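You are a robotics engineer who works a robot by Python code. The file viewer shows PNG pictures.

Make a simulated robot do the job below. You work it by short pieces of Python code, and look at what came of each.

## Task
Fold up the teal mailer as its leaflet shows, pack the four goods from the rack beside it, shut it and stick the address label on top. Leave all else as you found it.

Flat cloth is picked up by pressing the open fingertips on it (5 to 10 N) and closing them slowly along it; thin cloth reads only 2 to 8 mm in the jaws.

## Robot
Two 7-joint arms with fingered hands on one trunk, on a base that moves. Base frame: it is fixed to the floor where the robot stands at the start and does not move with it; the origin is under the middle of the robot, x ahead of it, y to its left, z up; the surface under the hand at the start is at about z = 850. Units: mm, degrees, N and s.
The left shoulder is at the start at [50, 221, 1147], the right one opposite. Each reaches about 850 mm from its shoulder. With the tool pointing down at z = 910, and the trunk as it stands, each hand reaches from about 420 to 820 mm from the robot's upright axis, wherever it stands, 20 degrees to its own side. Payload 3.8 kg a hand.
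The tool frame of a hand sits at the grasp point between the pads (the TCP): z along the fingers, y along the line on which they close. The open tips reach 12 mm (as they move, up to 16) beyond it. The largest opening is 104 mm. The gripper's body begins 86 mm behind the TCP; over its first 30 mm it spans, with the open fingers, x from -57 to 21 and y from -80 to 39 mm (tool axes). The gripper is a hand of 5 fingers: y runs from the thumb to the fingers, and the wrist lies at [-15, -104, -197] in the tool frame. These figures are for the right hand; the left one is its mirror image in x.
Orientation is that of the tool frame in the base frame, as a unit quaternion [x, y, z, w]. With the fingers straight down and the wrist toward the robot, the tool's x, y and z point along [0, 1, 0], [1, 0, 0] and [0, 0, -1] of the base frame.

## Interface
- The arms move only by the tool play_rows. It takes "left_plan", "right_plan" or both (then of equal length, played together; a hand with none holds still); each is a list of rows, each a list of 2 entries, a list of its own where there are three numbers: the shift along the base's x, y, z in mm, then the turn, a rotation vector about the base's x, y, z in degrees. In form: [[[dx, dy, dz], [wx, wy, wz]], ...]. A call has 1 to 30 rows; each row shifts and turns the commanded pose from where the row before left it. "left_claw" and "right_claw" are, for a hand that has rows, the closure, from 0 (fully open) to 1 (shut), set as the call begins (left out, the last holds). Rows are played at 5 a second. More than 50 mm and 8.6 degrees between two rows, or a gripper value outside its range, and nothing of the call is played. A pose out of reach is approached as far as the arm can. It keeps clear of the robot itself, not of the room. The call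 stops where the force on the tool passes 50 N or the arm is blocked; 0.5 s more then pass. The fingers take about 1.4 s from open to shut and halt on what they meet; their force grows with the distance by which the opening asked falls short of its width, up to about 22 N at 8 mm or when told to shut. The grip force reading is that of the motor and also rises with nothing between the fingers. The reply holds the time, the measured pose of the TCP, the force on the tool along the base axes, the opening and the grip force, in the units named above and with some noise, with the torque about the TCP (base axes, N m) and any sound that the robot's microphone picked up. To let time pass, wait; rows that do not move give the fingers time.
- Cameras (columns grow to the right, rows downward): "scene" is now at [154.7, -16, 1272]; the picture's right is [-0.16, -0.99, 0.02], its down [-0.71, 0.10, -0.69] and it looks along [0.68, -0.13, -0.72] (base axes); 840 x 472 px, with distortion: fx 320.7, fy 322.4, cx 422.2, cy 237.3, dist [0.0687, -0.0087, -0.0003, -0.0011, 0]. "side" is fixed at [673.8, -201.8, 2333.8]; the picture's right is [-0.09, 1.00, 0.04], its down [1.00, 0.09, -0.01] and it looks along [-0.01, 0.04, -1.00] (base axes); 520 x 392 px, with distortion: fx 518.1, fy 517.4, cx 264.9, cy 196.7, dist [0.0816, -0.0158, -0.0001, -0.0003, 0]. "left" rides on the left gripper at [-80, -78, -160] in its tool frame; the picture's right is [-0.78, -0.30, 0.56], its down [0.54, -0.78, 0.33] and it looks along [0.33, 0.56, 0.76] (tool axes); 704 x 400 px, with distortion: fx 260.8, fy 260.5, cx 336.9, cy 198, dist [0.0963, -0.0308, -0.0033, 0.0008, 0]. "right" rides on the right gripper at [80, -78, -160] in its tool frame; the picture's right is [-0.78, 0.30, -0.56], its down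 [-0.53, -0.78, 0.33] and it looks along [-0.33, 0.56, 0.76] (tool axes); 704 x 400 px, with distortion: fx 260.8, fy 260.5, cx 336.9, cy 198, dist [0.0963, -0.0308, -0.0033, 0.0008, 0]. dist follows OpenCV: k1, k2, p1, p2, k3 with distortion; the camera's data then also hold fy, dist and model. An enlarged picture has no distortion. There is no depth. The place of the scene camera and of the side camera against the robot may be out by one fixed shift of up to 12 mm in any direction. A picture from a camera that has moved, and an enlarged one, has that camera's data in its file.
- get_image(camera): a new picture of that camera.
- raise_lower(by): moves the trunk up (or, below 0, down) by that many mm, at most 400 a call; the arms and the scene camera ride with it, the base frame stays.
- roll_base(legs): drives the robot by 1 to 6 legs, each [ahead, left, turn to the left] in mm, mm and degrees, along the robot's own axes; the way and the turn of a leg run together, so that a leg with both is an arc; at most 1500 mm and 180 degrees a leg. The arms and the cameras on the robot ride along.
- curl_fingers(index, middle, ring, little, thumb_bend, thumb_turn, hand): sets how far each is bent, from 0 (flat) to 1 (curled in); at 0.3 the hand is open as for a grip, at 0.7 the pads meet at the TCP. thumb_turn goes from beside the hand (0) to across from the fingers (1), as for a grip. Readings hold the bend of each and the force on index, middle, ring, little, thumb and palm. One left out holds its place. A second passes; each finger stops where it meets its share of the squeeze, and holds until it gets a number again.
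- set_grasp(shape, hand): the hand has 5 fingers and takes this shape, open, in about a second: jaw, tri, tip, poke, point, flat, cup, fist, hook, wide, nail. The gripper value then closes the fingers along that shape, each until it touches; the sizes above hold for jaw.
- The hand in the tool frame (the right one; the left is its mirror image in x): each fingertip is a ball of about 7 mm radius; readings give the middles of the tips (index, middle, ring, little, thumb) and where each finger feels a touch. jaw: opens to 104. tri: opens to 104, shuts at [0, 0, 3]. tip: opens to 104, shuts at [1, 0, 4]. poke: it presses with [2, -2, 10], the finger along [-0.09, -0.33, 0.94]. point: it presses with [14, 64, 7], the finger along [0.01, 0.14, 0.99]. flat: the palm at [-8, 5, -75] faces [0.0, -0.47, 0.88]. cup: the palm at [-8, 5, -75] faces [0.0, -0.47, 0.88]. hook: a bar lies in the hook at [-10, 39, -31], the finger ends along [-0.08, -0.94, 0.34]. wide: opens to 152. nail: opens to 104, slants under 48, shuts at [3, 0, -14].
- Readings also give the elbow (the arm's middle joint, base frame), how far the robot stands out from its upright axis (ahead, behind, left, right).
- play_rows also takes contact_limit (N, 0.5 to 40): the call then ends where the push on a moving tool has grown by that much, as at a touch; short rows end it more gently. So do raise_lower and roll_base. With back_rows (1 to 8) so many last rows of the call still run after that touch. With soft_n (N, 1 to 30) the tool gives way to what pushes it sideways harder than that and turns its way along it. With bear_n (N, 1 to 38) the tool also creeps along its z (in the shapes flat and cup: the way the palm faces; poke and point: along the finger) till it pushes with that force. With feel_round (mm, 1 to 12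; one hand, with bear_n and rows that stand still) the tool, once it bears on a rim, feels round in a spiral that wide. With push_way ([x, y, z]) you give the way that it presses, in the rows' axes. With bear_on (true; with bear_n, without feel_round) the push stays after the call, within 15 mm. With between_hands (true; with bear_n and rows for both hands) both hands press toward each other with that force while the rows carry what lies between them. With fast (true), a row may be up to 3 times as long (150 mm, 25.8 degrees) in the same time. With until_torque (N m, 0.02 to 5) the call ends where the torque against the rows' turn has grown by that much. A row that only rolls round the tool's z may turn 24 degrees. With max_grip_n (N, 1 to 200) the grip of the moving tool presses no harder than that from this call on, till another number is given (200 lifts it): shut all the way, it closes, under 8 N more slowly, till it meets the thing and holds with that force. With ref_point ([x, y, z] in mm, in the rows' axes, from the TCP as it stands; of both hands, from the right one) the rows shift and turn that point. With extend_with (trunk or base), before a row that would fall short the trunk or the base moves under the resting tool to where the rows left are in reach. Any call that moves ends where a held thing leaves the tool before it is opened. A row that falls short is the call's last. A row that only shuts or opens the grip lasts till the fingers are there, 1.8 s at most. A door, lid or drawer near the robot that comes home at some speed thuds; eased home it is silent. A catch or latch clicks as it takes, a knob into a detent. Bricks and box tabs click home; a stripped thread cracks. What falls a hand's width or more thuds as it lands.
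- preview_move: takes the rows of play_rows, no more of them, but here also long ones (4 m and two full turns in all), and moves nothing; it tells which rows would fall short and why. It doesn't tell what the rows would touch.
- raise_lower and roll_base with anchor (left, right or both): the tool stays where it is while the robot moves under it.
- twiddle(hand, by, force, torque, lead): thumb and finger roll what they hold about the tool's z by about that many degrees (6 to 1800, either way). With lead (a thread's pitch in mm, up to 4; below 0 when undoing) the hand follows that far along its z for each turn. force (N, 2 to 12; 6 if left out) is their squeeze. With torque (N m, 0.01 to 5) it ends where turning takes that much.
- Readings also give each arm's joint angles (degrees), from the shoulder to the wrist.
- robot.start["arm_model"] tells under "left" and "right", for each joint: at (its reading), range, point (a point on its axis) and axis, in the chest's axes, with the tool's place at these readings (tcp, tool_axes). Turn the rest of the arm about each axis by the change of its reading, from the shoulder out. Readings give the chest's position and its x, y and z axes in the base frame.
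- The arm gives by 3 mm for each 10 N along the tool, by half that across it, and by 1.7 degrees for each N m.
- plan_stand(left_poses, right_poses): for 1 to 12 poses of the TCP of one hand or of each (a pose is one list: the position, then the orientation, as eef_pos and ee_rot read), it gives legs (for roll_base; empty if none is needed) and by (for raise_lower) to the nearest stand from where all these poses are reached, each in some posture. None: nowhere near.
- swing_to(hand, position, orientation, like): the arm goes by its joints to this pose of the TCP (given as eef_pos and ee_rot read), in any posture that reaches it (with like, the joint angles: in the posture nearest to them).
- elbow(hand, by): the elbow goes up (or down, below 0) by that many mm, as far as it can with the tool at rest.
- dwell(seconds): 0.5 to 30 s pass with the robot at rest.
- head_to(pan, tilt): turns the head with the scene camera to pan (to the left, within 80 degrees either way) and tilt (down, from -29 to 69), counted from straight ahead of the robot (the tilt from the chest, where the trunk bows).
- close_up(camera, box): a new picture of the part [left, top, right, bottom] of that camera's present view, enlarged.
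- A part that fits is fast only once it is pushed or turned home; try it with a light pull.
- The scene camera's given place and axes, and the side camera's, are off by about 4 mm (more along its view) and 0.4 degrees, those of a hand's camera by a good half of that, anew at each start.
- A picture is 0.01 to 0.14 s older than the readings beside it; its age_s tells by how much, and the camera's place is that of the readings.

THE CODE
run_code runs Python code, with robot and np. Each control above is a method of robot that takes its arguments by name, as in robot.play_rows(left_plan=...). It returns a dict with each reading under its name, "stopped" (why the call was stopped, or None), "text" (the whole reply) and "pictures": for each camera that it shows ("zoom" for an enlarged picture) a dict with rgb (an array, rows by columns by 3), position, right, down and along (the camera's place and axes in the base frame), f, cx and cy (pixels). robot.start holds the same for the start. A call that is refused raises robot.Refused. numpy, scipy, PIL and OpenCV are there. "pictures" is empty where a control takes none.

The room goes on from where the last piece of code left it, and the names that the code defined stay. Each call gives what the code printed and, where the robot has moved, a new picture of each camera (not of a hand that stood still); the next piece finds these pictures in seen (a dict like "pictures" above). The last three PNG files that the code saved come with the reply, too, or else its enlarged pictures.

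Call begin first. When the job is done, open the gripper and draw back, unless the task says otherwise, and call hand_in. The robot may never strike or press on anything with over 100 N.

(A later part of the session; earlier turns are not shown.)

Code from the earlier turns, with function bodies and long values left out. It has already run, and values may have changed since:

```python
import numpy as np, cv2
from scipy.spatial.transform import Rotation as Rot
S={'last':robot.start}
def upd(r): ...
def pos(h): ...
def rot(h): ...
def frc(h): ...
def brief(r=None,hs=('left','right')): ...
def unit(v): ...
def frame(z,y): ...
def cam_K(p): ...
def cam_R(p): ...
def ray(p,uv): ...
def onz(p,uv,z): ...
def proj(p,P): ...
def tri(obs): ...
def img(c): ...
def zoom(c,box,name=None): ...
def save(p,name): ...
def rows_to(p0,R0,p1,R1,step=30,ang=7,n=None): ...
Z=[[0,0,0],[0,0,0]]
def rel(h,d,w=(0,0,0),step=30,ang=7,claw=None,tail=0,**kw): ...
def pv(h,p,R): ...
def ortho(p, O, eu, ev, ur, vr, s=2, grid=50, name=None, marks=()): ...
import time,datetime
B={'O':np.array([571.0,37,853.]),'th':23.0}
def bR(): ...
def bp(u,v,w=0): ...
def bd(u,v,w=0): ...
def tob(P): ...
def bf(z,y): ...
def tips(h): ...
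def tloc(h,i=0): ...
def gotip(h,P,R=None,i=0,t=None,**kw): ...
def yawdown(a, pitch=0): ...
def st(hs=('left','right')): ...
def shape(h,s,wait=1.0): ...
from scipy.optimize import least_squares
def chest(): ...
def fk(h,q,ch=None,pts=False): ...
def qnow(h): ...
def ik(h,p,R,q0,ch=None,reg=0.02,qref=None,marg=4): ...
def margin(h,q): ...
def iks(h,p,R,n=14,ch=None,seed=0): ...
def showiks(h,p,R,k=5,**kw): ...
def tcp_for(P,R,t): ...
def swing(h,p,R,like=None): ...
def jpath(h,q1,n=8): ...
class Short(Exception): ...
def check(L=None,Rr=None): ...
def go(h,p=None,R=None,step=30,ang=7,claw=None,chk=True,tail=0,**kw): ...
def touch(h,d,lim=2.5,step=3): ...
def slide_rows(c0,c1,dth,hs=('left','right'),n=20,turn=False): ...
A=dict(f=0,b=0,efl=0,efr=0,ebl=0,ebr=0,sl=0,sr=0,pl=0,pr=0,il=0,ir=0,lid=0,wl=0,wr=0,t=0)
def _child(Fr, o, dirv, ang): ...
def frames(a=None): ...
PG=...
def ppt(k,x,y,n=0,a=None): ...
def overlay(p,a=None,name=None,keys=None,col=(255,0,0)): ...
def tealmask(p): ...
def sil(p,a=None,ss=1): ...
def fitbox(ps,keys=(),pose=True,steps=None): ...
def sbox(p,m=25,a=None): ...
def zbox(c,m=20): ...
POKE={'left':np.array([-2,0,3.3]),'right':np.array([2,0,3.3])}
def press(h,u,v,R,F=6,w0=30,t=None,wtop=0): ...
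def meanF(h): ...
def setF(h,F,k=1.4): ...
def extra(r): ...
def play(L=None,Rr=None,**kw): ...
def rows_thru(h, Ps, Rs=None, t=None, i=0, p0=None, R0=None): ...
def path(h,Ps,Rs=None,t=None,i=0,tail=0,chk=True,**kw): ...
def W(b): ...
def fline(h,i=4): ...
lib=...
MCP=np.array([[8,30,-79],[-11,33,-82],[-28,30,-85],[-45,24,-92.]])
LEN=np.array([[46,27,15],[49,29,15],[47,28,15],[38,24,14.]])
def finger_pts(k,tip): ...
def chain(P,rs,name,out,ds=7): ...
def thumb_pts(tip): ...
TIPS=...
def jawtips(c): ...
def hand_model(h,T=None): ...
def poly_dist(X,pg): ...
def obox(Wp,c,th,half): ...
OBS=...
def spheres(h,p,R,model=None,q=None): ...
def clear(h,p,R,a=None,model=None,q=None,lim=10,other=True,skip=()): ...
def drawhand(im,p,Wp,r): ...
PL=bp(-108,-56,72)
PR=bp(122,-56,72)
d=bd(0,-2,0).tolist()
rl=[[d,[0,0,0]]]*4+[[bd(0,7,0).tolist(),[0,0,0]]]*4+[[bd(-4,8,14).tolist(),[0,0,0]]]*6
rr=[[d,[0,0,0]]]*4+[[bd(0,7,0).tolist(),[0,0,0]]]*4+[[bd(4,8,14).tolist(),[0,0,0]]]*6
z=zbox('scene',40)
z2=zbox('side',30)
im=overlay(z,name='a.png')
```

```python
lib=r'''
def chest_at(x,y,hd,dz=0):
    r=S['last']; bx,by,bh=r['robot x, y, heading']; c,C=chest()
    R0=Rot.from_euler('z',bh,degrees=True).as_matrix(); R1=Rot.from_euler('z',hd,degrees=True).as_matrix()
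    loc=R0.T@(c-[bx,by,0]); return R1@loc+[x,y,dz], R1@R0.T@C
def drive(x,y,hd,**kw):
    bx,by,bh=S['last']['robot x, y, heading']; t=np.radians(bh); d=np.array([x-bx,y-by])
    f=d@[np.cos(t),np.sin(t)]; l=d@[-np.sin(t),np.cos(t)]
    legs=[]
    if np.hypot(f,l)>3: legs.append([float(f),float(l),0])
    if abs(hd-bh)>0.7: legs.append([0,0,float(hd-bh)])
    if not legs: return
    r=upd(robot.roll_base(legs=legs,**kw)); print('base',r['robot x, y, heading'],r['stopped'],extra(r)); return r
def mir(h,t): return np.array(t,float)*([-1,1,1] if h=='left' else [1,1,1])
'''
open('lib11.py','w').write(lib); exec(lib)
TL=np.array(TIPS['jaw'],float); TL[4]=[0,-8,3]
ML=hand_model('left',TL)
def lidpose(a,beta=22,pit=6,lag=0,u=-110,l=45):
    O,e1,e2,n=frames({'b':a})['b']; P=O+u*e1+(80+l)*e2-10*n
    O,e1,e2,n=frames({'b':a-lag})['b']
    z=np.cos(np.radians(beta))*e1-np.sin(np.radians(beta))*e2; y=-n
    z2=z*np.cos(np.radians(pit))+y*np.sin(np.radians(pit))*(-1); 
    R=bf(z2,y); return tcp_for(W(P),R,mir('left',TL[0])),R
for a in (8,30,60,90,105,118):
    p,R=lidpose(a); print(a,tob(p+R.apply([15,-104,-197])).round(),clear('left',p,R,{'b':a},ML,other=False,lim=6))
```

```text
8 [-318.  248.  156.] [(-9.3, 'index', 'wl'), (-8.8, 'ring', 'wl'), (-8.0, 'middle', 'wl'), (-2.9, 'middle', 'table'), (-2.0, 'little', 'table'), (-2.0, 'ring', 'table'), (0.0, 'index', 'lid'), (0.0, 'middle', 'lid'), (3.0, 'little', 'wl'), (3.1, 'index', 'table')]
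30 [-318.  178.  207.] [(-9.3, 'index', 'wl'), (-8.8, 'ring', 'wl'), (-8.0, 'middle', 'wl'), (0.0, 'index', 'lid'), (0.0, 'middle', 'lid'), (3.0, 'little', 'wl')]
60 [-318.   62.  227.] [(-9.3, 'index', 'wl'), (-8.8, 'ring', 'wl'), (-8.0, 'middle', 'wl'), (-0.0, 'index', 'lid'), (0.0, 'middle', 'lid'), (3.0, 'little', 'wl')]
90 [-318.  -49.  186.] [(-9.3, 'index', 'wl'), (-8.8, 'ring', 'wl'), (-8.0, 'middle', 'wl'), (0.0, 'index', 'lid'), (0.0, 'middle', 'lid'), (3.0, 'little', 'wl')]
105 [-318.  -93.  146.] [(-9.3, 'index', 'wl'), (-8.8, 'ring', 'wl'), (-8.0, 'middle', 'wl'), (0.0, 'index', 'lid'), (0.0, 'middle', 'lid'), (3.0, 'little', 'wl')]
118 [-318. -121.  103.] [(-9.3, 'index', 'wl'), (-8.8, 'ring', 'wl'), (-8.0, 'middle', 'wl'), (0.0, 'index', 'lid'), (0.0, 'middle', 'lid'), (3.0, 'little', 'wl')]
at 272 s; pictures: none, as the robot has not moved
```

```python
def pit_of(a): return float(np.interp(a,[10,30],[4,14]))
angs=[10,30,50,70,90,105,118]
for (x,y,hd) in ((60,20,-20),(100,40,-15),(120,60,-10),(80,80,-25)):
    ch=chest_at(x,y,hd); print('stand',x,y,hd)
    p,R=lidpose(118,pit=14); sols=iks('left',p,R,n=8,ch=ch)
    seenq=[]
    for q,m,e in sols:
        key=np.sign(q[5])
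        if key in seenq: continue
        seenq.append(key); out=[]
        for a in angs[::-1]:
            p,R=lidpose(a,pit=pit_of(a)); q,e=ik('left',p,R,q,ch,reg=0.03)
            if a in (10,70,118): print('   ',a,q.round().astype(int).tolist(),round(e,1),fk('left',q,ch,True)[2][3].round())
    for nm,(p,R) in {'pinch':(bp(0,-83,60),yawdown(0,0)),'pinchup':(bp(0,-60,170),yawdown(0,-15)),'hold1':(bp(20,45,4),yawdown(30,5)),'hold2':(bp(0,-10,4),yawdown(0,8))}.items():
        q,e=ik('right',p,R,qnow('right'),ch); print('    R',nm,q.round().astype(int).tolist(),round(e,1))
```

```text
stand 60 20 -20
    118 [62, 113, -113, 133, -128, -40, -122] 0.0 [ 193.  502. 1228.]
    70 [14, 114, -46, 118, -156, -33, -27] 0.1 [ 272.  469. 1290.]
    10 [-62, 137, -1, 66, -147, -73, 32] 0.0 [ 437.  327. 1244.]
    118 [46, 111, -101, 133, 59, 45, 53] 0.0 [ 217.  497. 1244.]
    70 [3, 119, -40, 118, 36, 36, 144] 0.0 [ 289.  452. 1312.]
    10 [-54, 143, -18, 90, 69, 63, 168] 79.7 [ 433.  313. 1280.]
    R pinch [28, 4, -65, 127, -3, -105, 42] 0.0
    R pinchup [74, 3, -67, 113, 54, -111, 68] 0.0
    R hold1 [32, 4, -50, 101, 23, -72, 2] 0.0
    R hold2 [21, 2, -61, 113, -12, -83, 38] 0.0
stand 100 40 -15
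    118 [61, 108, -114, 138, -124, -37, -131] 0.0 [ 210.  533. 1217.]
    70 [3, 115, -35, 125, -151, -28, -32] 0.1 [ 293.  497. 1294.]
    10 [-58, 143, 1, 77, -146, -66, 30] 0.0 [ 456.  354. 1265.]
    118 [48, 107, -103, 138, 60, 40, 46] 0.0 [ 227.  530. 1227.]
    70 [-2, 119, -32, 125, 39, 30, 141] 0.1 [ 304.  485. 1310.]
    10 [-52, 143, -10, 97, 66, 55, 168] 75.5 [ 444.  361. 1289.]
    R pinch [22, 12, -64, 138, -8, -109, 44] 0.0
    R pinchup [78, 14, -68, 126, 62, -111, 79] 0.0
    R hold1 [24, 13, -46, 115, 22, -75, 5] 0.0
    R hold2 [14, 11, -58, 125, -16, -85, 39] 0.0
stand 120 60 -10
    118 [53, 100, -105, 140, 63, 34, 40] 0.9 [ 225.  561. 1200.]
    70 [-15, 118, -15, 127, 42, 25, 138] 0.1 [ 315.  513. 1302.]
    10 [-53, 143, 0, 102, 65, 45, 168] 77.4 [ 438.  406. 1287.]
    118 [24, 100, -78, 140, -112, -38, -143] 0.8 [ 247.  557. 1213.]
    70 [-19, 126, -15, 127, -125, -30, -51] 0.1 [ 332.  491. 1326.]
    10 [-61, 143, 13, 79, -156, -60, 36] 0.0 [ 452.  398. 1258.]
    R pinch [62, 24, -86, 140, 26, -111, 85] 22.2
    R pinchup [79, 24, -68, 135, 66, -111, 85] 0.0
    R hold1 [17, 21, -40, 124, 22, -75, 6] 0.0
    R hold2 [7, 18, -54, 133, -18, -86, 40] 0.0
stand 80 80 -25
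    R pinch [24, 11, -60, 134, 1, -102, 36] 0.0
    R pinchup [72, 9, -64, 119, 56, -111, 62] 0.0
    R hold1 [31, 8, -48, 104, 30, -72, -4] 0.0
    R hold2 [17, 8, -56, 119, -8, -80, 30] 0.0
at 272 s; pictures: none, as the robot has not moved
```

```python
go('left',bp(-200,0,230),yawdown(0,28))
upd(robot.curl_fingers(hand='left',index=0,middle=0,ring=0,little=0,thumb_bend=0,thumb_turn=0)); upd(robot.dwell(seconds=5))
print(S['last']['left_fingertips'],S['last']['left_bend'])
upd(robot.head_to(pan=25,tilt=25))
p=img('side'); c=proj(p,pos('left'))[0]; z=zoom('side',[c[0]-60,c[1]-70,c[0]+40,c[1]+50])
save(drawhand(z['rgb'].copy(),z,*[x[::2] for x in spheres('left',pos('left'),rot('left'))[:2]]),'a.png')
p=img('scene'); c=proj(p,pos('left')+[-60,-30,40])[0]; z=zoom('scene',[c[0]-190,c[1]-110,c[0]+190,c[1]+110])
save(z,'b.png'); save(drawhand(z['rgb'].copy(),z,*[x[::2] for x in spheres('left',pos('left'),rot('left'))[:2]]),'c.png')
```

```text
[[-11.6, 99.0, -26.7], [11.5, 106.0, -19.2], [33.4, 97.4, -23.4], [54.6, 77.9, -38.7], [-106.7, -46.7, -89.7]] [0.0, 0.0, 0.0, 0.0, 0.0, 0.06]
at 286 s; pictures: scene, left, side, a.png, b.png, c.png
```

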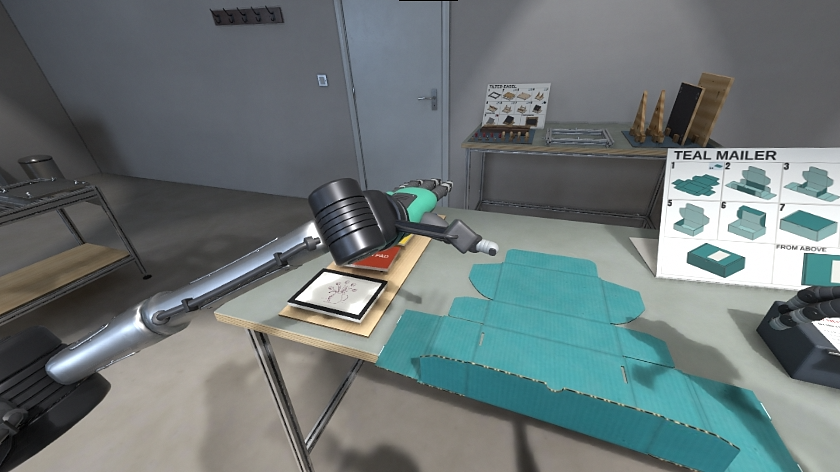

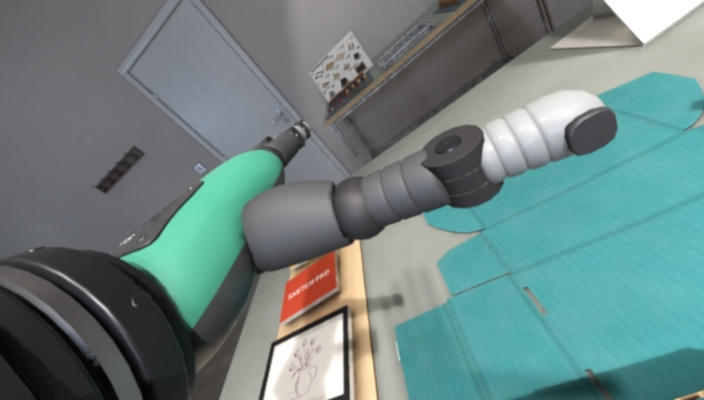

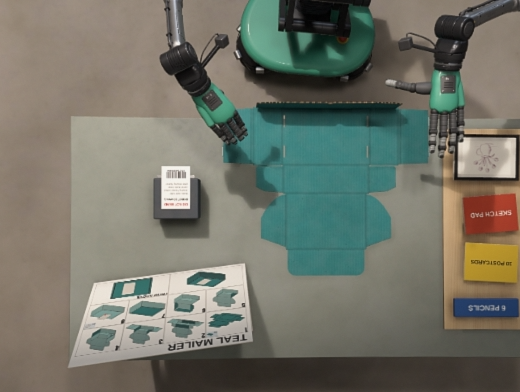

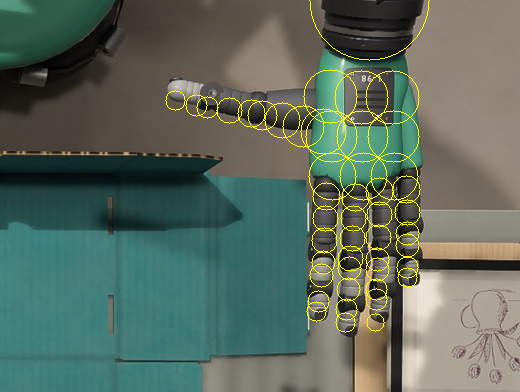

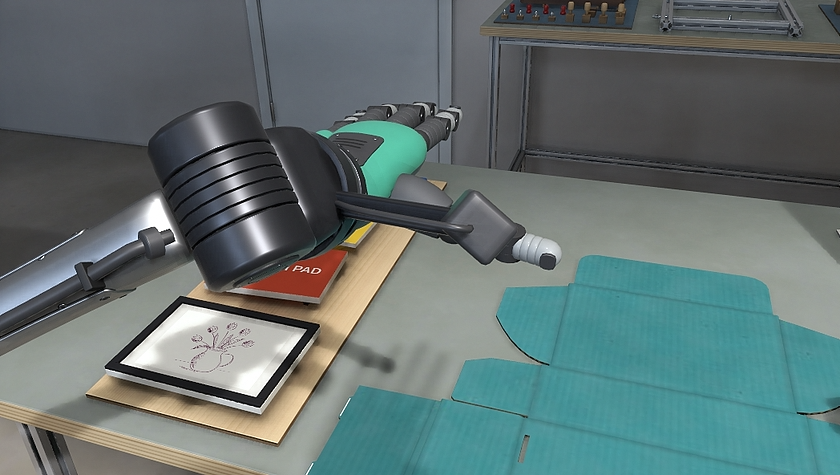

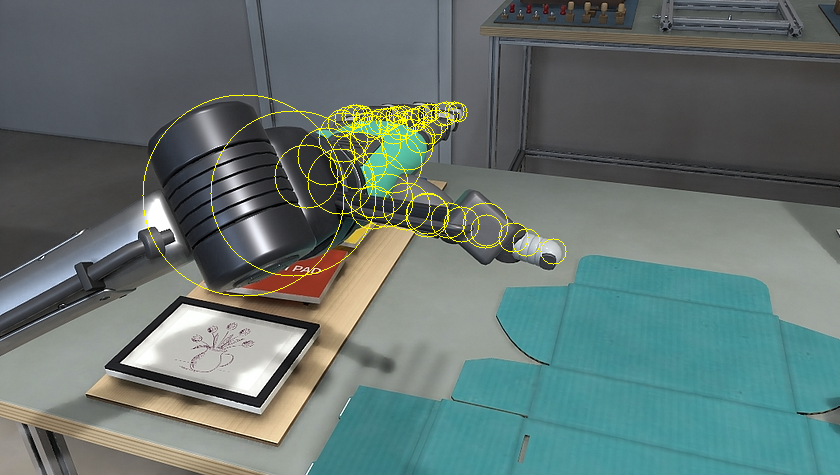

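```python
lib=r'''
_tp=thumb_pts
def thumb_pts(tip):
    tip=np.array(tip,float)
    if tip[0]>90: return [np.array([15,-36,-101.]),np.array([50,-39,-95.])+(tip-[107,-46,-89])*.4,np.array([84,-43,-92.])+(tip-[107,-46,-89])*.75,tip]
    return _tp(tip)
TIPS['rod']=[[11.6,99,-26.7],[-11.5,106,-19],[-33,97,-23],[-55,78,-39],[107,-46,-89.5]]
'''
open('lib12.py','w').write(lib); exec(lib)
MR=hand_model('left','rod'); TR_=mir('left',TIPS['rod'][4])
def rodpose(a,s=105,u=-112,n=-11):
    pit=float(np.interp(a,[0,80,120],[30,34,52]))
    R=yawdown(3,pit); return tcp_for(W(ppt('b',u,s,n,{'b':a})),R,TR_),R
for (x,y,hd) in ((50,30,-12),(70,20,-5)):
  ch=chest_at(x,y,hd); q=qnow('left'); print('stand',x,y,hd)
  for a in (14,30,60,90,105,118):
    p,R=rodpose(a); q,e=ik('left',p,R,q,ch)
    Pq=fk('left',q,ch,True)[2]
    print(a,q.round().astype(int).tolist(),round(e,1),'wr',tob(Pq[5]).round(),'elb',tob(Pq[3]).round(),clear('left',p,R,{'b':a},MR,other=False,lim=8) if x==50 else '')
  for nm,(p,R) in {'pinch':(bp(0,-83,62),yawdown(0,5)),'pinchup':(bp(0,-60,170),yawdown(0,0)),'hold1':(bp(20,45,4),yawdown(30,5)),'hold2':(bp(0,-10,4),yawdown(0,8))}.items():
        q,e=ik('right',p,R,qnow('right'),ch); print('    R',nm,q.round().astype(int).tolist(),round(e,1))
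```

```text
stand 50 30 -12
14 [22, 52, -38, 94, -18, -45, 84] 0.0 wr [-228.   75.   77.] elb [-427. -174.  159.] [(-8.5, 'thumb', 'wl'), (0.5, 'thumb', 'lid')]
30 [22, 56, -37, 100, -15, -48, 83] 0.0 wr [-228.   66.  104.] elb [-440. -176.  172.] [(-8.7, 'thumb', 'wl'), (0.5, 'thumb', 'lid')]
60 [17, 64, -34, 113, -13, -55, 85] 0.0 wr [-228.   30.  144.] elb [-468. -188.  201.] [(-6.3, 'thumb', 'wl'), (0.5, 'thumb', 'lid')]
90 [9, 72, -32, 125, -21, -62, 96] 0.0 wr [-228.  -26.  153.] elb [-492. -205.  235.] [(-3.3, 'thumb', 'wl'), (0.5, 'thumb', 'lid')]
105 [3, 75, -33, 129, -34, -67, 104] 0.0 wr [-228.  -58.  139.] elb [-499. -212.  244.] [(-2.2, 'thumb', 'wl'), (0.5, 'thumb', 'lid')]
118 [-1, 75, -35, 130, -45, -71, 109] 0.0 wr [-227.  -84.  120.] elb [-501. -219.  244.] [(-1.1, 'thumb', 'wl'), (0.5, 'thumb', 'lid')]
    R pinch [22, 11, -60, 133, -10, -102, 43] 0.0
    R pinchup [70, 15, -67, 129, 39, -111, 72] 0.0
    R hold1 [29, 11, -44, 106, 23, -73, 4] 0.0
    R hold2 [19, 8, -54, 117, -13, -84, 39] 0.0
stand 70 20 -5
14 [27, 46, -41, 93, -17, -43, 78] 0.0 wr [-228.   75.   77.] elb [-416. -188.  143.] 
30 [26, 49, -40, 99, -15, -46, 76] 0.0 wr [-228.   66.  104.] elb [-428. -191.  153.] 
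60 [22, 56, -38, 112, -13, -53, 77] 0.0 wr [-228.   30.  144.] elb [-456. -206.  175.] 
90 [13, 63, -35, 124, -22, -58, 86] 0.0 wr [-228.  -26.  153.] elb [-481. -232.  196.] 
105 [7, 66, -35, 128, -35, -61, 95] 0.0 wr [-228.  -58.  139.] elb [-490. -247.  203.] 
118 [2, 67, -36, 130, -47, -64, 102] 0.0 wr [-227.  -84.  120.] elb [-494. -258.  206.] 
    R pinch [19, 15, -61, 139, -15, -106, 47] 0.0
    R pinchup [78, 22, -72, 135, 47, -111, 86] 0.1
    R hold1 [23, 16, -40, 115, 20, -75, 9] 0.0
    R hold2 [15, 12, -54, 124, -17, -87, 44] 0.0
at 286 s; pictures: none, as the robot has not moved
```

```python
go('left',bp(-260,-20,200),yawdown(3,28)); go('right',bp(220,-100,180),yawdown(20,10))
drive(50,30,-12)
upd(robot.head_to(pan=15,tilt=52))
go('left',bp(-300,150,170),yawdown(3,30))
z=zbox('scene',40); z2=zbox('side',30); fitbox([z,z2],['f']); im=overlay(z,name='a.png')
play(None,[Z]*6,right_claw=0.55)
go('right',bp(20,-83,130),yawdown(0,8)); st()
```

```text
base [56.3, 26.3, -11.9] None 
fit [465.8  23.6 853. ] 4.7 {'f': 89.0} 13464
left idx [-291.2  222.9  244.6] thumb [-188.7   69.9  226.1] F(uvw) [-0.1  0.5  1.1] ff [0.0, 0.1, 0.0, 0.0, 0.0, 0.0] w 169.2 elb [ 174.  509. 1296.] q [29, 115, -43, 138, 11, -47, 107]
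right idx [ 13.1 -51.3 131. ] thumb [  19.6 -113.   123.1] F(uvw) [ 0.3 -0.   0.5] ff [0.1, 0.0, 0.0, 0.0, 0.1, 0.0] w 46.7 elb [ 202. -276.  957.] q [38, 14, -61, 140, 3, -112, 51]
at 305 s; pictures: scene, right, left, side, a.png
```

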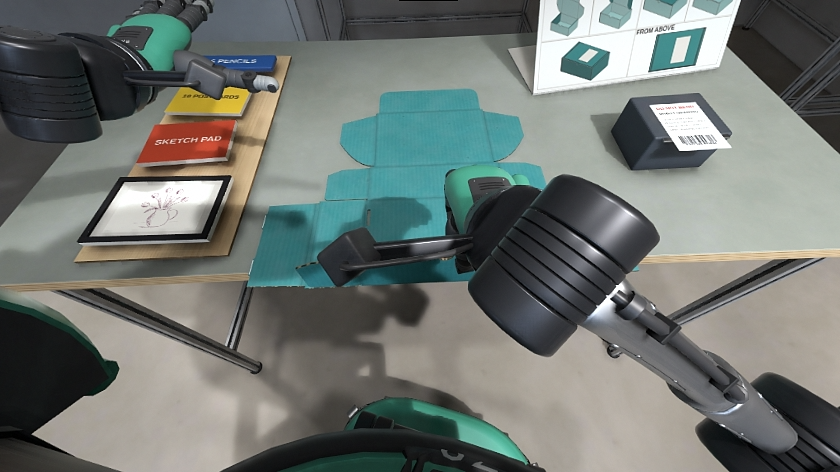

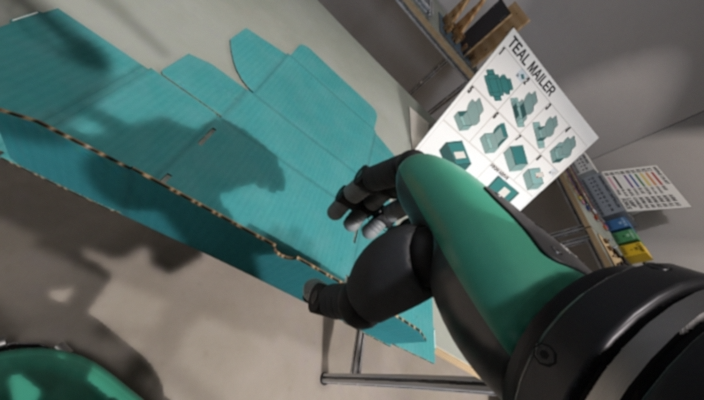

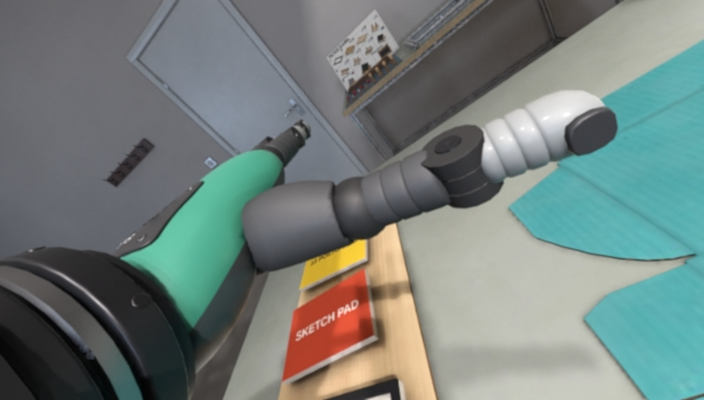

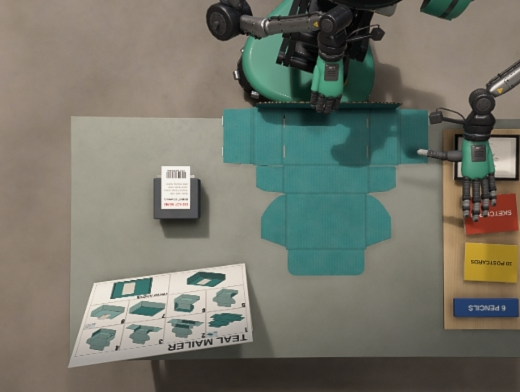

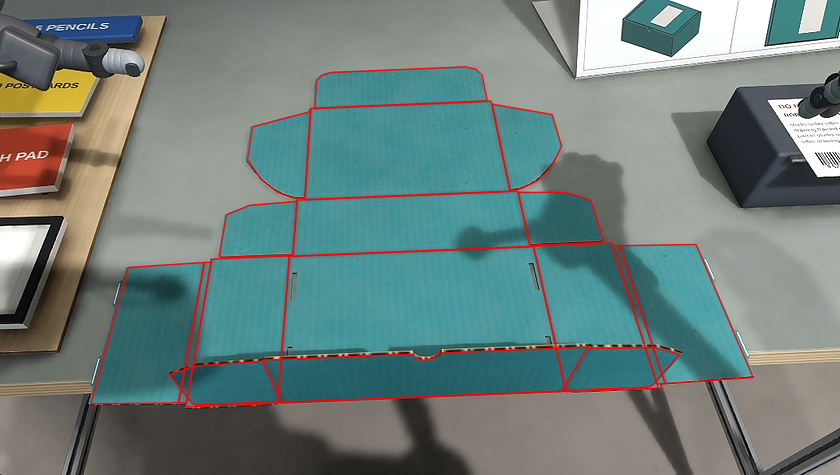

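```python
lib=r'''
A['tilt']=0;A['dw']=0;A['roll']=0
_fr=frames
def frames(a=None):
    a={**A,**(a or {})}; F=_fr(a)
    if a['tilt'] or a['dw'] or a['roll']:
        R=Rot.from_euler('xy',[-a['tilt'],a['roll']],degrees=True).as_matrix(); c=np.array([0,82.,0])
        F={k:(R@(O-c)+c+[0,0,a['dw']],R@e1,R@e2,R@n) for k,(O,e1,e2,n) in F.items()}
    return F
'''
open('lib13.py','w').write(lib); exec(lib)
go('right',bp(25,-84,66),yawdown(0,16),step=12)
play(None,[Z]*8,right_claw=1,max_grip_n=8); st(['right'])
r=rel('right',bd(0,8,70),step=6); st(['right'])
A.update(tilt=15,dw=25,b=8,lid=4,f=85)
z=zbox('scene',40); z2=zbox('side',30); zl=img('left'); fitbox([z,z2,zl],['tilt','dw','b','lid','t','f','roll']); im=overlay(z,name='a.png'); overlay(zl,name='b.png');
```

```text
right idx [ 18.5 -78.1  62.5] thumb [ 25.  -92.5  59.7] F(uvw) [ 0.   0.1 -0.6] ff [3.7, 1.9, 1.1, 0.6, 7.1, 0.0] w 0.0 elb [ 147. -326.  948.] q [31, 27, -71, 141, -12, -94, 58]
  >> left_mean force: [-0.05, 0.02, 0.01] / right_mean force: [0.01, 0.23, 0.07] / right_touch: [[5.8, 1.5, 2.4], [-10.9, -0.8, 2.7], [-27.9, 0.2, -0.5], [-42.1, 1.6, -12.9], [-0.2, -2.9, 3.8]]
right idx [ 17.4 -67.9 133.3] thumb [ 23.9 -82.2 130.4] F(uvw) [-0.3  0.2 -1.1] ff [4.0, 2.3, 0.7, 1.4, 8.1, 0.0] w 0.0 elb [ 193. -298.  955.] q [37, 19, -64, 144, -4, -106, 52]
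  >> right_touch: [[6.6, 1.5, 2.3], [-10.3, -0.3, 1.3], [-27.1, -2.3, -2.7], [-43.5, 1.3, -13.9], [0.0, -2.2, 3.8]]
<string>:46: RuntimeWarning: invalid value encountered in cast
Traceback (most recent call last):
  File "code37", line 17, in <module>
    z=zbox('scene',40); z2=zbox('side',30); zl=img('left'); fitbox([z,z2,zl],['tilt','dw','b','lid','t','f','roll']); im=overlay(z,name='a.png'); overlay(zl,name='b.png');
                                                            ~~~~~~^^^^^^^^^^^^^^^^^^^^^^^^^^^^^^^^^^^^^^^^^^^^^^^^^^
<run_path>.BrokenOff: this piece has run for an hour
at 313 s; pictures: scene, right, side, 351_zoom.png, 353_zoom.png
```

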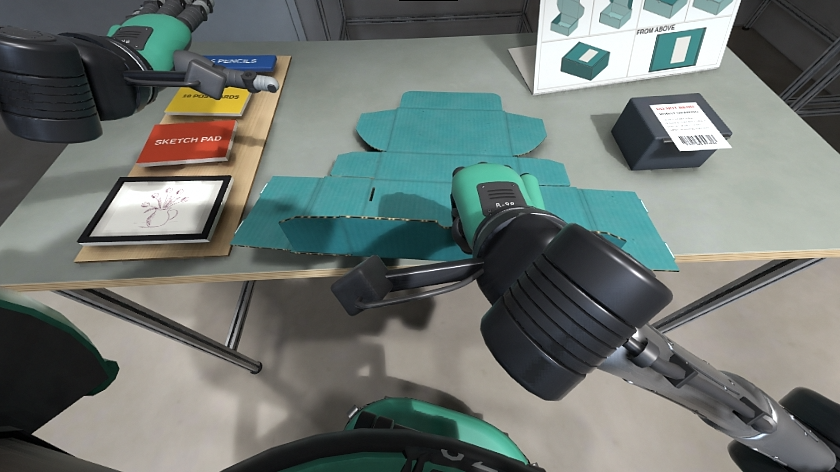

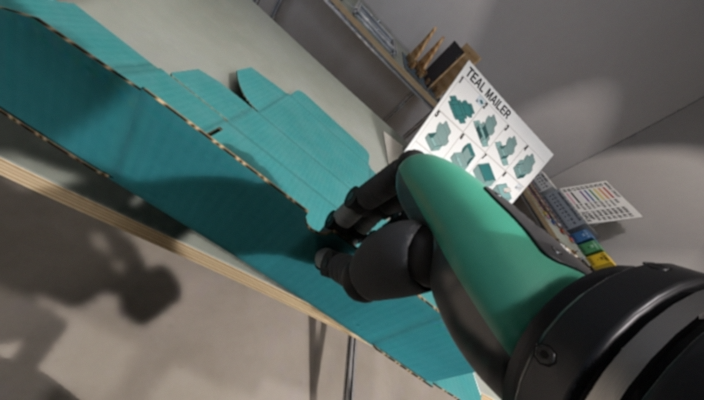

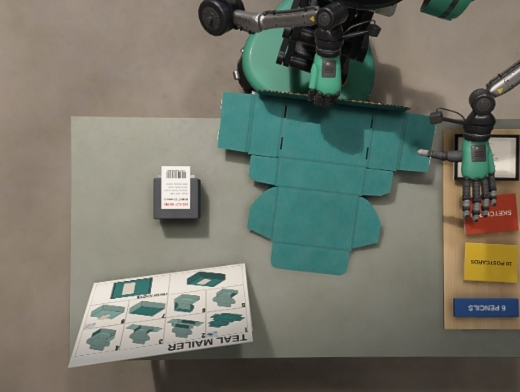

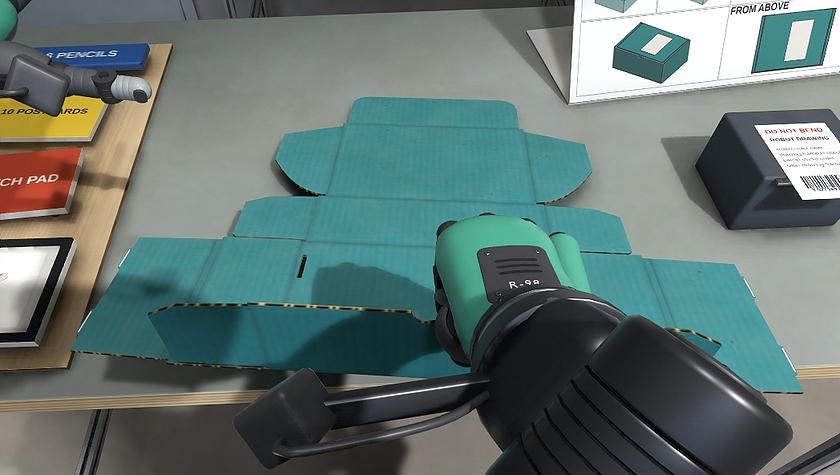

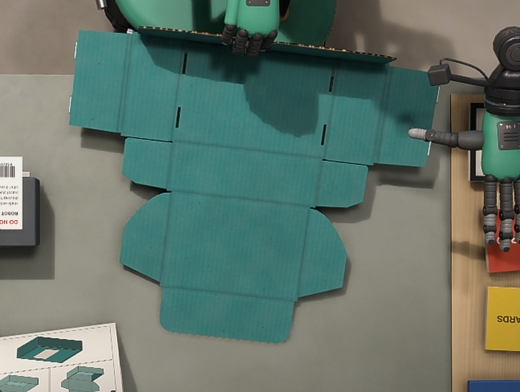

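```python
lib=r'''
import time
def sil(p,a=None,F=None):
    m=np.zeros(p['rgb'].shape[:2],np.uint8); F=F or frames(a); Ps=[]
    for k,pg in PG.items():
        O,e1,e2,n=F[k]; g=np.array(pg,float); Ps.append(O+g[:,:1]*e1+g[:,1:]*e2)
    Wp=B['O']+np.concatenate(Ps)@bR().T
    Q=(Wp-np.array(p['position']))@cam_R(p).T; zz=np.maximum(Q[:,2],20)
    uv=np.clip(np.c_[p['f']*Q[:,0]/zz+p['cx'],p['f']*Q[:,1]/zz+p['cy']],-2000,3000); i=0
    for P in Ps:
        cv2.fillPoly(m,[(uv[i:i+len(P)]*16).astype(np.int32)],255,cv2.LINE_8,4); i+=len(P)
    return m
def fitbox(ps,keys=(),pose=True,tmax=40,s0=1.0):
    t0=time.time(); Cs=[]
    for p in ps:
        assert 'dist' not in p, 'enlarged pictures only'
        M=tealmask(p); r=p['rgb'].astype(int); unk=(~M)&((r.max(2)<70)|((r[...,1]-r[...,0]>25)&(r[...,1]-r[...,2]>10)))
        Wt=1-cv2.dilate(unk.astype(np.uint8),np.ones((3,3))).astype(np.float32)
        Cs.append((Wt*(1-2*M.astype(np.float32)),float((Wt*M).sum())))
    x0=np.array(([B['O'][0],B['O'][1],B['th']] if pose else [])+[A[k] for k in keys],float)
    def setx(x):
        x=list(x)
        if pose: B['O'][0],B['O'][1],B['th']=x[:3]; x=x[3:]
        for k,v in zip(keys,x): A[k]=float(v)
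    def f(x):
        setx(x); F=frames(); return sum(c0+C[sil(p,F=F)>0].sum() for p,(C,c0) in zip(ps,Cs))
    x=x0.copy(); fx=f(x); stp=np.array(([8,8,3] if pose else [])+[8]*len(keys),float)*s0; g=np.random.default_rng(0)
    for it in range(6):
        imp=True; c=0
        while imp and c<10 and time.time()-t0<tmax:
            imp=False; c+=1
            D=list(np.eye(len(x)))+[g.normal(size=len(x))*.5 for _ in range(len(x))]
            for d in D:
                for s in (1,-1):
                    y=x+s*stp*d; fy=f(y)
                    if fy<fx: x,fx,imp=y,fy,True; break
        stp/=2
    setx(x); print('fit',B['O'].round(1),round(B['th'],1),{k:round(A[k],1) for k in keys},round(fx),'%.0fs'%(time.time()-t0))
def overlay(p,a=None,name=None,keys=None,col=(255,0,0)):
    im=np.ascontiguousarray(p['rgb']).copy(); F=frames(a)
    for k,pg in PG.items():
        if keys and k not in keys: continue
        O,e1,e2,n=F[k]; P=np.array([O+x*e1+y*e2 for x,y in pg+pg[:1]])
        P=np.concatenate([np.linspace(P[i],P[i+1],7) for i in range(len(P)-1)])
        Wp=B['O']+P@bR().T; Q=(Wp-np.array(p['position']))@cam_R(p).T
        ok=(Q[:,2]>20)&(Q[:,0]**2+Q[:,1]**2<2.6*Q[:,2]**2); uv=np.clip(np.nan_to_num(proj(p,Wp)),-2000,3000)
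        for i in range(len(P)-1):
            if ok[i] and ok[i+1]: cv2.line(im,tuple(int(v*16) for v in uv[i]),tuple(int(v*16) for v in uv[i+1]),col,1,cv2.LINE_AA,4)
    if name: save(im,name)
    return im
def now(): print(datetime.datetime.utcnow().strftime('%H:%M'),'sim',S['last']['time_s'])
'''
open('lib14.py','w').write(lib); exec(lib)
now()
B['O']=np.array([465,10,853.]);B['th']=-3;A.update(tilt=13,dw=30,b=6,lid=4,t=0,f=85,roll=0)
z=zbox('scene',40); z2=zbox('side',30); fitbox([z,z2],['tilt','dw','b','lid','t','f','roll']); im=overlay(z,name='a.png'); overlay(z2,name='b.png');
for l in (0,30,70,100): print(l,ppt('lid',-114,l).round(0),ppt('lid',-170,l).round(0))
```

```text
03:42 sim 312.9
fit [463.1  13.1 853. ] -1.7 {'tilt': 13.4, 'dw': 38.3, 'b': 6.8, 'lid': 4.5, 't': -16.9, 'f': 43.4, 'roll': 0.4} 17460 2s
0 [-114.  161.   30.] [-170.  161.   30.]
30 [-114.  191.   29.] [-170.  191.   29.]
70 [-114.  231.   27.] [-170.  231.   28.]
100 [-114.  261.   26.] [-170.  261.   27.]
at 313 s; pictures: a.png, b.png
```

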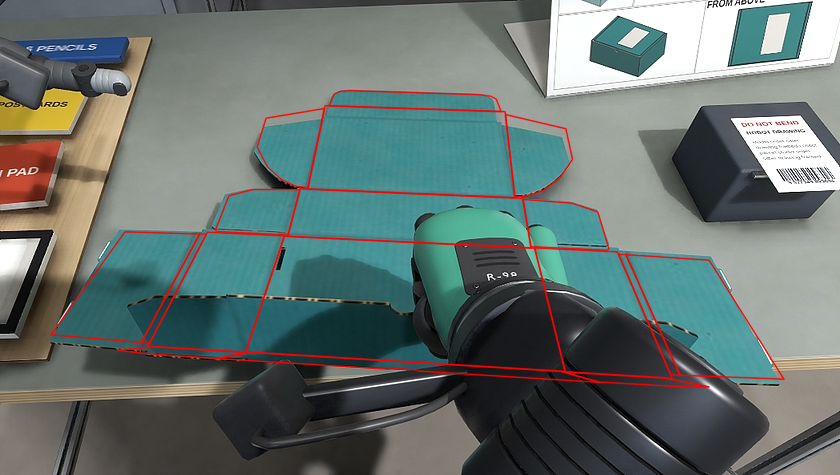

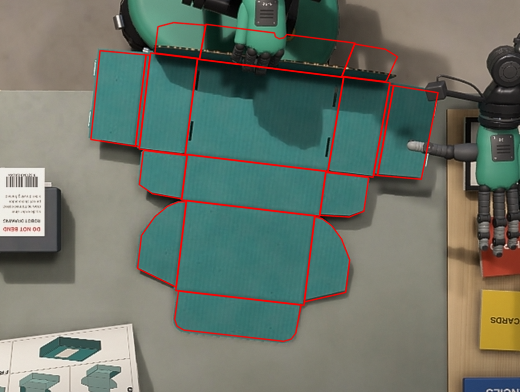

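```python
print(tri([(z,[254,150]),(z2,[349,263])]))
print(tri([(z,[310,189]),(z2,[313,216])]))
print(pv('right',pos('right')+[15,0,30],Rot.from_euler('z',6,degrees=True)*rot('right')))
rel('right',[15,0,25],[0,0,6],step=3,ang=0.8); st(['right'])
z=zoom('scene',[230,60,480,260],'a.png'); z2=zoom('side',[320,110,450,270],'b.png')
```

```text
(array([706.35042119, 195.96184949, 870.33127313]), [1.7, 1.7])
(array([629.2435561 , 119.98696613, 881.09620089]), [0.4, 0.4])
every row is in reach
right idx [ 15.7 -50.  156.6] thumb [ 23.4 -63.2 154.1] F(uvw) [ 0.8 -1.  -0.9] ff [5.2, 2.1, 0.1, 0.1, 7.6, 0.0] w 0.0 elb [ 203. -300.  966.] q [40, 19, -57, 143, 5, -103, 46]
  >> right_touch: [[7.0, 2.3, 1.1], [-9.3, -0.1, 1.7], -, -, [0.3, -3.0, 5.3]]
at 315 s; pictures: scene, right, side, a.png, b.png
```

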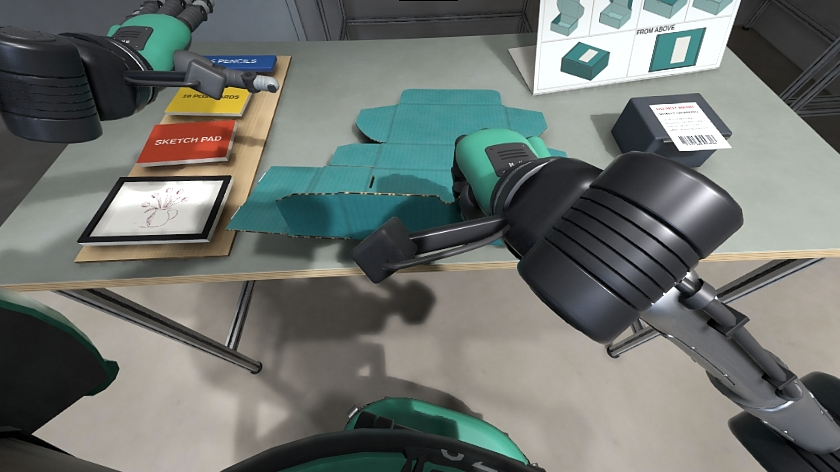

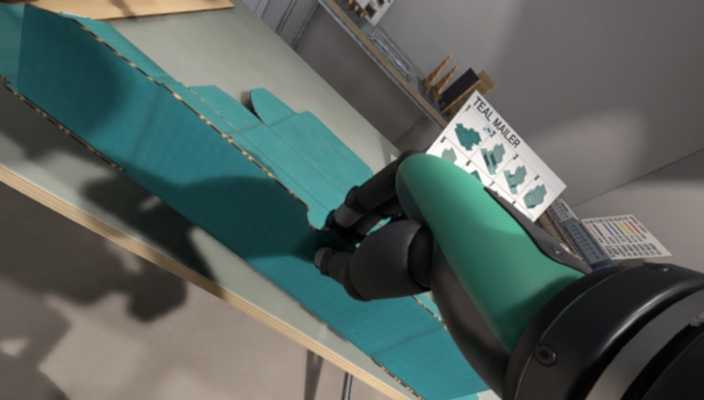

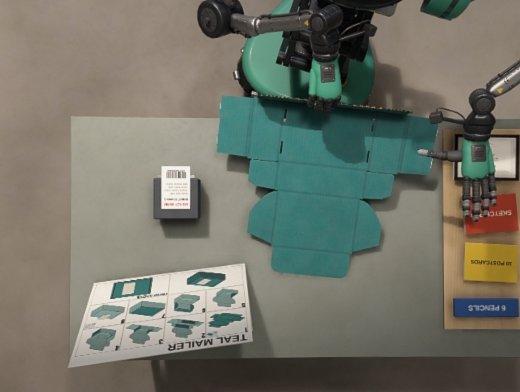

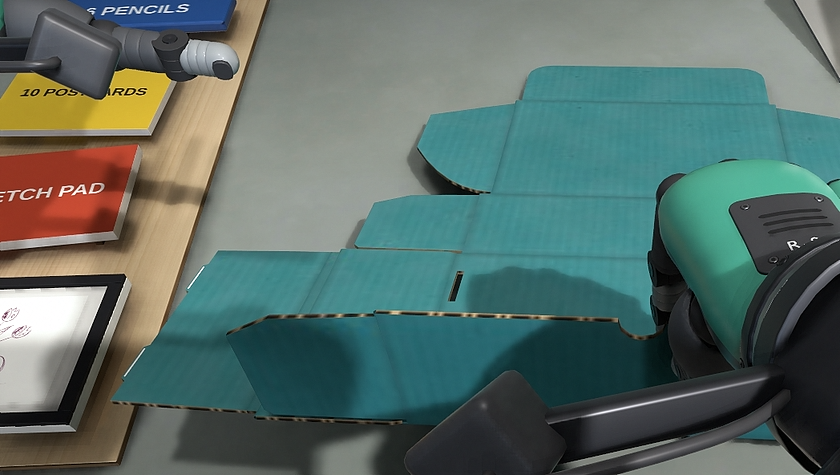

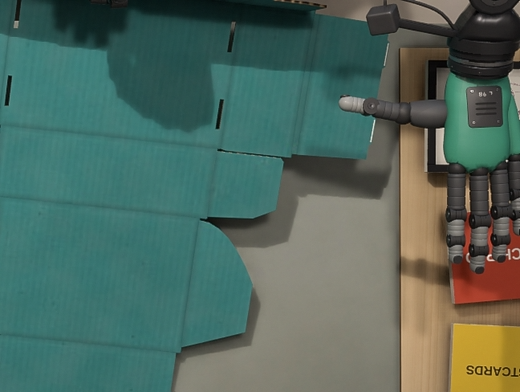

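```python
lib=r'''
def fitpts(obs,keys=(),pose=True,w=0.02):
    # obs: list of (picture, (u,v) pixel, panel, x, y)
    x0=np.array(([B['O'][0],B['O'][1],B['th']] if pose else [])+[A[k] for k in keys],float)
    def setx(x):
        x=list(x)
        if pose: B['O'][0],B['O'][1],B['th']=x[:3]; x=x[3:]
        for k,v in zip(keys,x): A[k]=float(v)
    def f(x):
        setx(x); F=frames(); out=[]
        for p,uv,k,a,b in obs:
            P=W(F[k][0]+a*F[k][1]+b*F[k][2]); d=np.linalg.norm(P-p['position'])
            out+=list((proj(p,P)[0]-uv)*d/p['f'])
        return np.r_[out,w*(x-x0)]
    s=least_squares(f,x0,max_nfev=80); res=f(s.x)[:2*len(obs)].reshape(-1,2)
    print('fit',B['O'].round(1),round(B['th'],1),{k:round(A[k],1) for k in keys},'res mm',np.linalg.norm(res,axis=1).round(1))
'''
open('lib15.py','w').write(lib); exec(lib)
pts={'wing70':((418,147),(252,289),'wl',70,71),'wing128':((430,115),(245,333),'wl',128,71),'wingroot':((491,191),(201,219),'wl',2,0),'earroot':((461,250),(219,151),'ebl',2,0),'ear62':((375,204),(275,208),'ebl',62,76.5),'flap':((217,251),(366,158),'il',-76,78),'lidc':((516,100),(176,352),'lid',-114,159)}
obs=[]
for k,(a,b,pk,x,y) in pts.items():
    X,e=tri([(z,a),(z2,b)]); print(k,X.round(),e)
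for k in ('il','ebl','wl'): print(k,[v.round(2) for v in frames({'tilt':0,'dw':0,'roll':0,'b':0,'lid':0})[k]])
```

```text
wing70 [713. 196. 876.] [0.9, 0.9]
wing128 [765. 195. 869.] [1.5, 1.5]
wingroot [638. 125. 897.] [0.2, 0.2]
earroot [560. 135. 913.] [0.2, 0.2]
ear62 [618. 208. 900.] [1.0, 1.0]
flap [553. 303. 914.] [0.8, 0.8]
lidc [794. 120. 864.] [3.9, 3.9]
il [array([-213.5,    0. ,    0. ]), array([0., 1., 0.]), array([-1.,  0.,  0.]), array([0., 0., 1.])]
ebl [array([-122.5,   82. ,    0. ]), array([0., 1., 0.]), array([-1.,  0.,  0.]), array([0., 0., 1.])]
wl [array([-114.,  162.,    0.]), array([0., 1., 0.]), array([-1.,  0.,  0.]), array([0., 0., 1.])]
at 315 s; pictures: none, as the robot has not moved
```

```python
pts['flap']=((217,251),(366,158),'il',76,78)
obs=[]
for k,(a,b,pk,x,y) in pts.items():
    obs+= [(z,a,pk,x,y),(z2,b,pk,x,y)]
obs+=[(z,(112,403),'il',-76,78),(z,(375,313),'f',-122.5,80),(z,(617,319),'f',-10,80),(z,(767,104),'t',109,0)]
A.update(f=85,t=0); fitpts(obs,['tilt','dw','b','lid','f','roll','wl','sl'])
overlay(z,name='a.png')
res=[]
for yaw in (0,-8,-15,-22):
  for l in (25,35,45):
    for u in (-115,-135):
      for pit in (24,30):
        P=ppt('lid',u,l,-3); P[2]=15
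        R=yawdown(yaw,pit); p=tcp_for(W(P),R,TR_); q,e=ik('left',p,R,np.array([22,60,-38,90,-18,-45,84.]))
        c=clear('left',p,R,None,MR,q=q,other=False,lim=14)
        res.append((c[0][0] if c else 14,yaw,l,u,pit,round(e,1),q.round().astype(int).tolist(),c[:4]))
for r_ in sorted(res,key=lambda x:-x[0])[:8]: print(r_)
```

```text
fit [474.7  13.5 853. ] -0.9 {'tilt': 11.9, 'dw': 60.3, 'b': -0.1, 'lid': 0.8, 'f': 85.5, 'roll': -0.6, 'wl': 1.3, 'sl': 0.4} res mm [1.  6.4 2.5 1.5 0.9 0.7 0.8 0.7 0.4 3.3 2.5 3.  1.9 6.7 1.2 0.4 0.2 1.4]
(0.2, -8, 35, -135, 24, np.float64(0.0), [43, 53, -55, 78, 9, -25, 62], [(0.2, 'camera', 'ebl'), (1.1, 'thumb', 'wl'), (4.7, 'wrist', 'il'), (8.4, 'middle', 'table')])
(-0.2, -22, 25, -135, 24, np.float64(0.1), [67, 54, -90, 70, 8, -7, 77], [(-0.2, 'thumb', 'wl'), (0.3, 'camera', 'ebl'), (8.4, 'middle', 'table'), (8.4, 'ring', 'table')])
(-0.8, -15, 25, -135, 24, np.float64(0.0), [51, 55, -67, 76, 15, -17, 61], [(-0.8, 'camera', 'ebl'), (2.3, 'thumb', 'wl'), (8.4, 'middle', 'table'), (8.4, 'ring', 'table')])
(-0.9, -15, 35, -135, 24, np.float64(0.0), [54, 53, -70, 73, 16, -16, 61], [(-0.9, 'thumb', 'wl'), (1.2, 'camera', 'ebl'), (8.4, 'middle', 'table'), (8.4, 'ring', 'table')])
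(-1.6, 0, 45, -135, 24, np.float64(0.0), [37, 50, -48, 81, 3, -34, 67], [(-1.6, 'wrist', 'il'), (0.1, 'thumb', 'wl'), (1.4, 'camera', 'ebl'), (6.0, 'forearm', 'il')])
(-1.9, -8, 45, -135, 24, np.float64(0.0), [45, 51, -57, 75, 11, -24, 61], [(-1.9, 'thumb', 'wl'), (2.3, 'camera', 'ebl'), (8.4, 'middle', 'table'), (8.4, 'ring', 'table')])
(-2.5, -8, 25, -135, 24, np.float64(0.0), [41, 54, -54, 81, 8, -26, 64], [(-2.5, 'wrist', 'il'), (-1.8, 'camera', 'ebl'), (4.4, 'thumb', 'wl'), (7.2, 'forearm', 'il')])
(-2.9, -8, 25, -115, 24, np.float64(0.0), [40, 51, -53, 81, 7, -28, 63], [(-2.9, 'wrist', 'il'), (-2.0, 'camera', 'ebl'), (-1.0, 'thumb', 'wl'), (6.5, 'forearm', 'il')])
at 315 s; pictures: a.png
```

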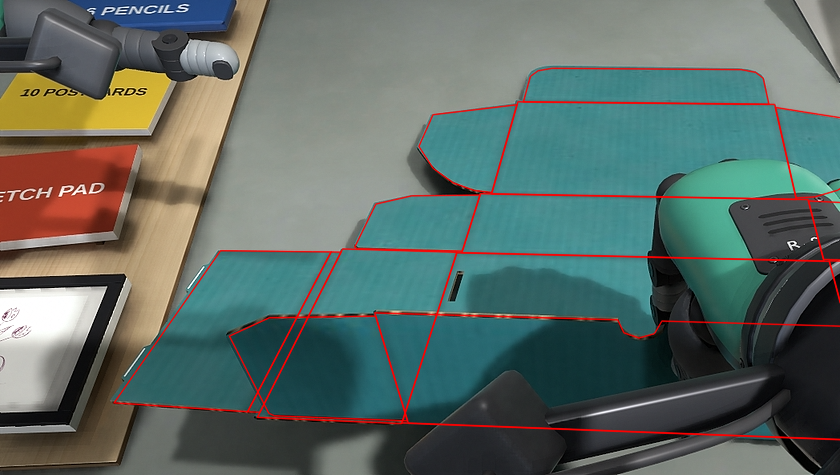

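```python
lib=r'''
def sweep(h,poses,a=None,model=None,lim=5,other=True,n=4,show=True):
    model=model or hand_model(h); q=qnow(h); p0,R0=pos(h),rot(h); worst={}
    if other is True:
        o='left' if h=='right' else 'right'; other=spheres(o,pos(o),rot(o),None,qnow(o))
    for j,(p1,R1) in enumerate(poses):
        w=(R1*R0.inv()).as_rotvec(); out={}; em=0
        for s in np.linspace(0,1,n+1)[1:]:
            p=p0+(np.array(p1)-p0)*s; R=Rot.from_rotvec(w*s)*R0; q,e=ik(h,p,R,q); em=max(em,e)
            for d,k1,k2 in clear(h,p,R,a,model,q,lim,other): out[(k1,k2)]=min(d,out.get((k1,k2),99))
        if show: print(' leg',j,'ikerr',round(em,1),'q',q.round().astype(int).tolist(),sorted((d,)+k for k,d in out.items())[:6])
        p0,R0=np.array(p1),R1
'''
open('lib16.py','w').write(lib); exec(lib)
Rr_=yawdown(-15,23); P=ppt('lid',-128,28,-3); P[2]=14; Pin=W(P); ax=Rr_.apply([-1,0,0]); ax[2]=0; ax=unit(ax)
Pout=Pin-ax*62
poses=[(tcp_for(Pout+[0,10,110],Rr_,TR_),Rr_),(tcp_for(Pout,Rr_,TR_),Rr_),(tcp_for(Pin,Rr_,TR_),Rr_)]
sweep('left',poses,lim=12)
go('left',*poses[0]); go('left',poses[1][0]+[0,0,20],Rr_,step=12); go('left',*poses[1],step=5,contact_limit=4); st(['left'])
zoom('scene',[200,50,480,230],'a.png');
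```

```text
leg 0 ikerr 0.0 q [50, 62, -50, 80, 57, -26, 17] []
 leg 1 ikerr 0.0 q [45, 52, -53, 66, 52, -14, 16] [(4.7, 'middle', 'table'), (5.2, 'ring', 'table'), (8.8, 'index', 'table'), (9.4, 'thumb', 'table'), (11.6, 'little', 'table')]
 leg 2 ikerr 0.0 q [36, 46, -41, 75, 30, -22, 29] [(0.2, 'camera', 'ebl'), (0.4, 'thumb', 'wl'), (4.7, 'middle', 'table'), (5.2, 'ring', 'table'), (8.3, 'forearm', 'il'), (8.8, 'index', 'table')]
left idx [-239.   379.8   13. ] thumb [-188.5  201.8   13.2] F(uvw) [-0.1 -0.5  0.3] ff [0.0, 0.0, 0.0, 0.0, 0.0, 0.0] w 169.2 elb [ 317.  418. 1041.] q [42, 51, -48, 66, 54, -15, 10]
  >> right_touch: [[7.3, 4.7, 0.1], [-9.6, -0.1, 1.2], -, -, [-1.6, -3.7, 4.8]]
at 321 s; pictures: scene, left, side, a.png
```

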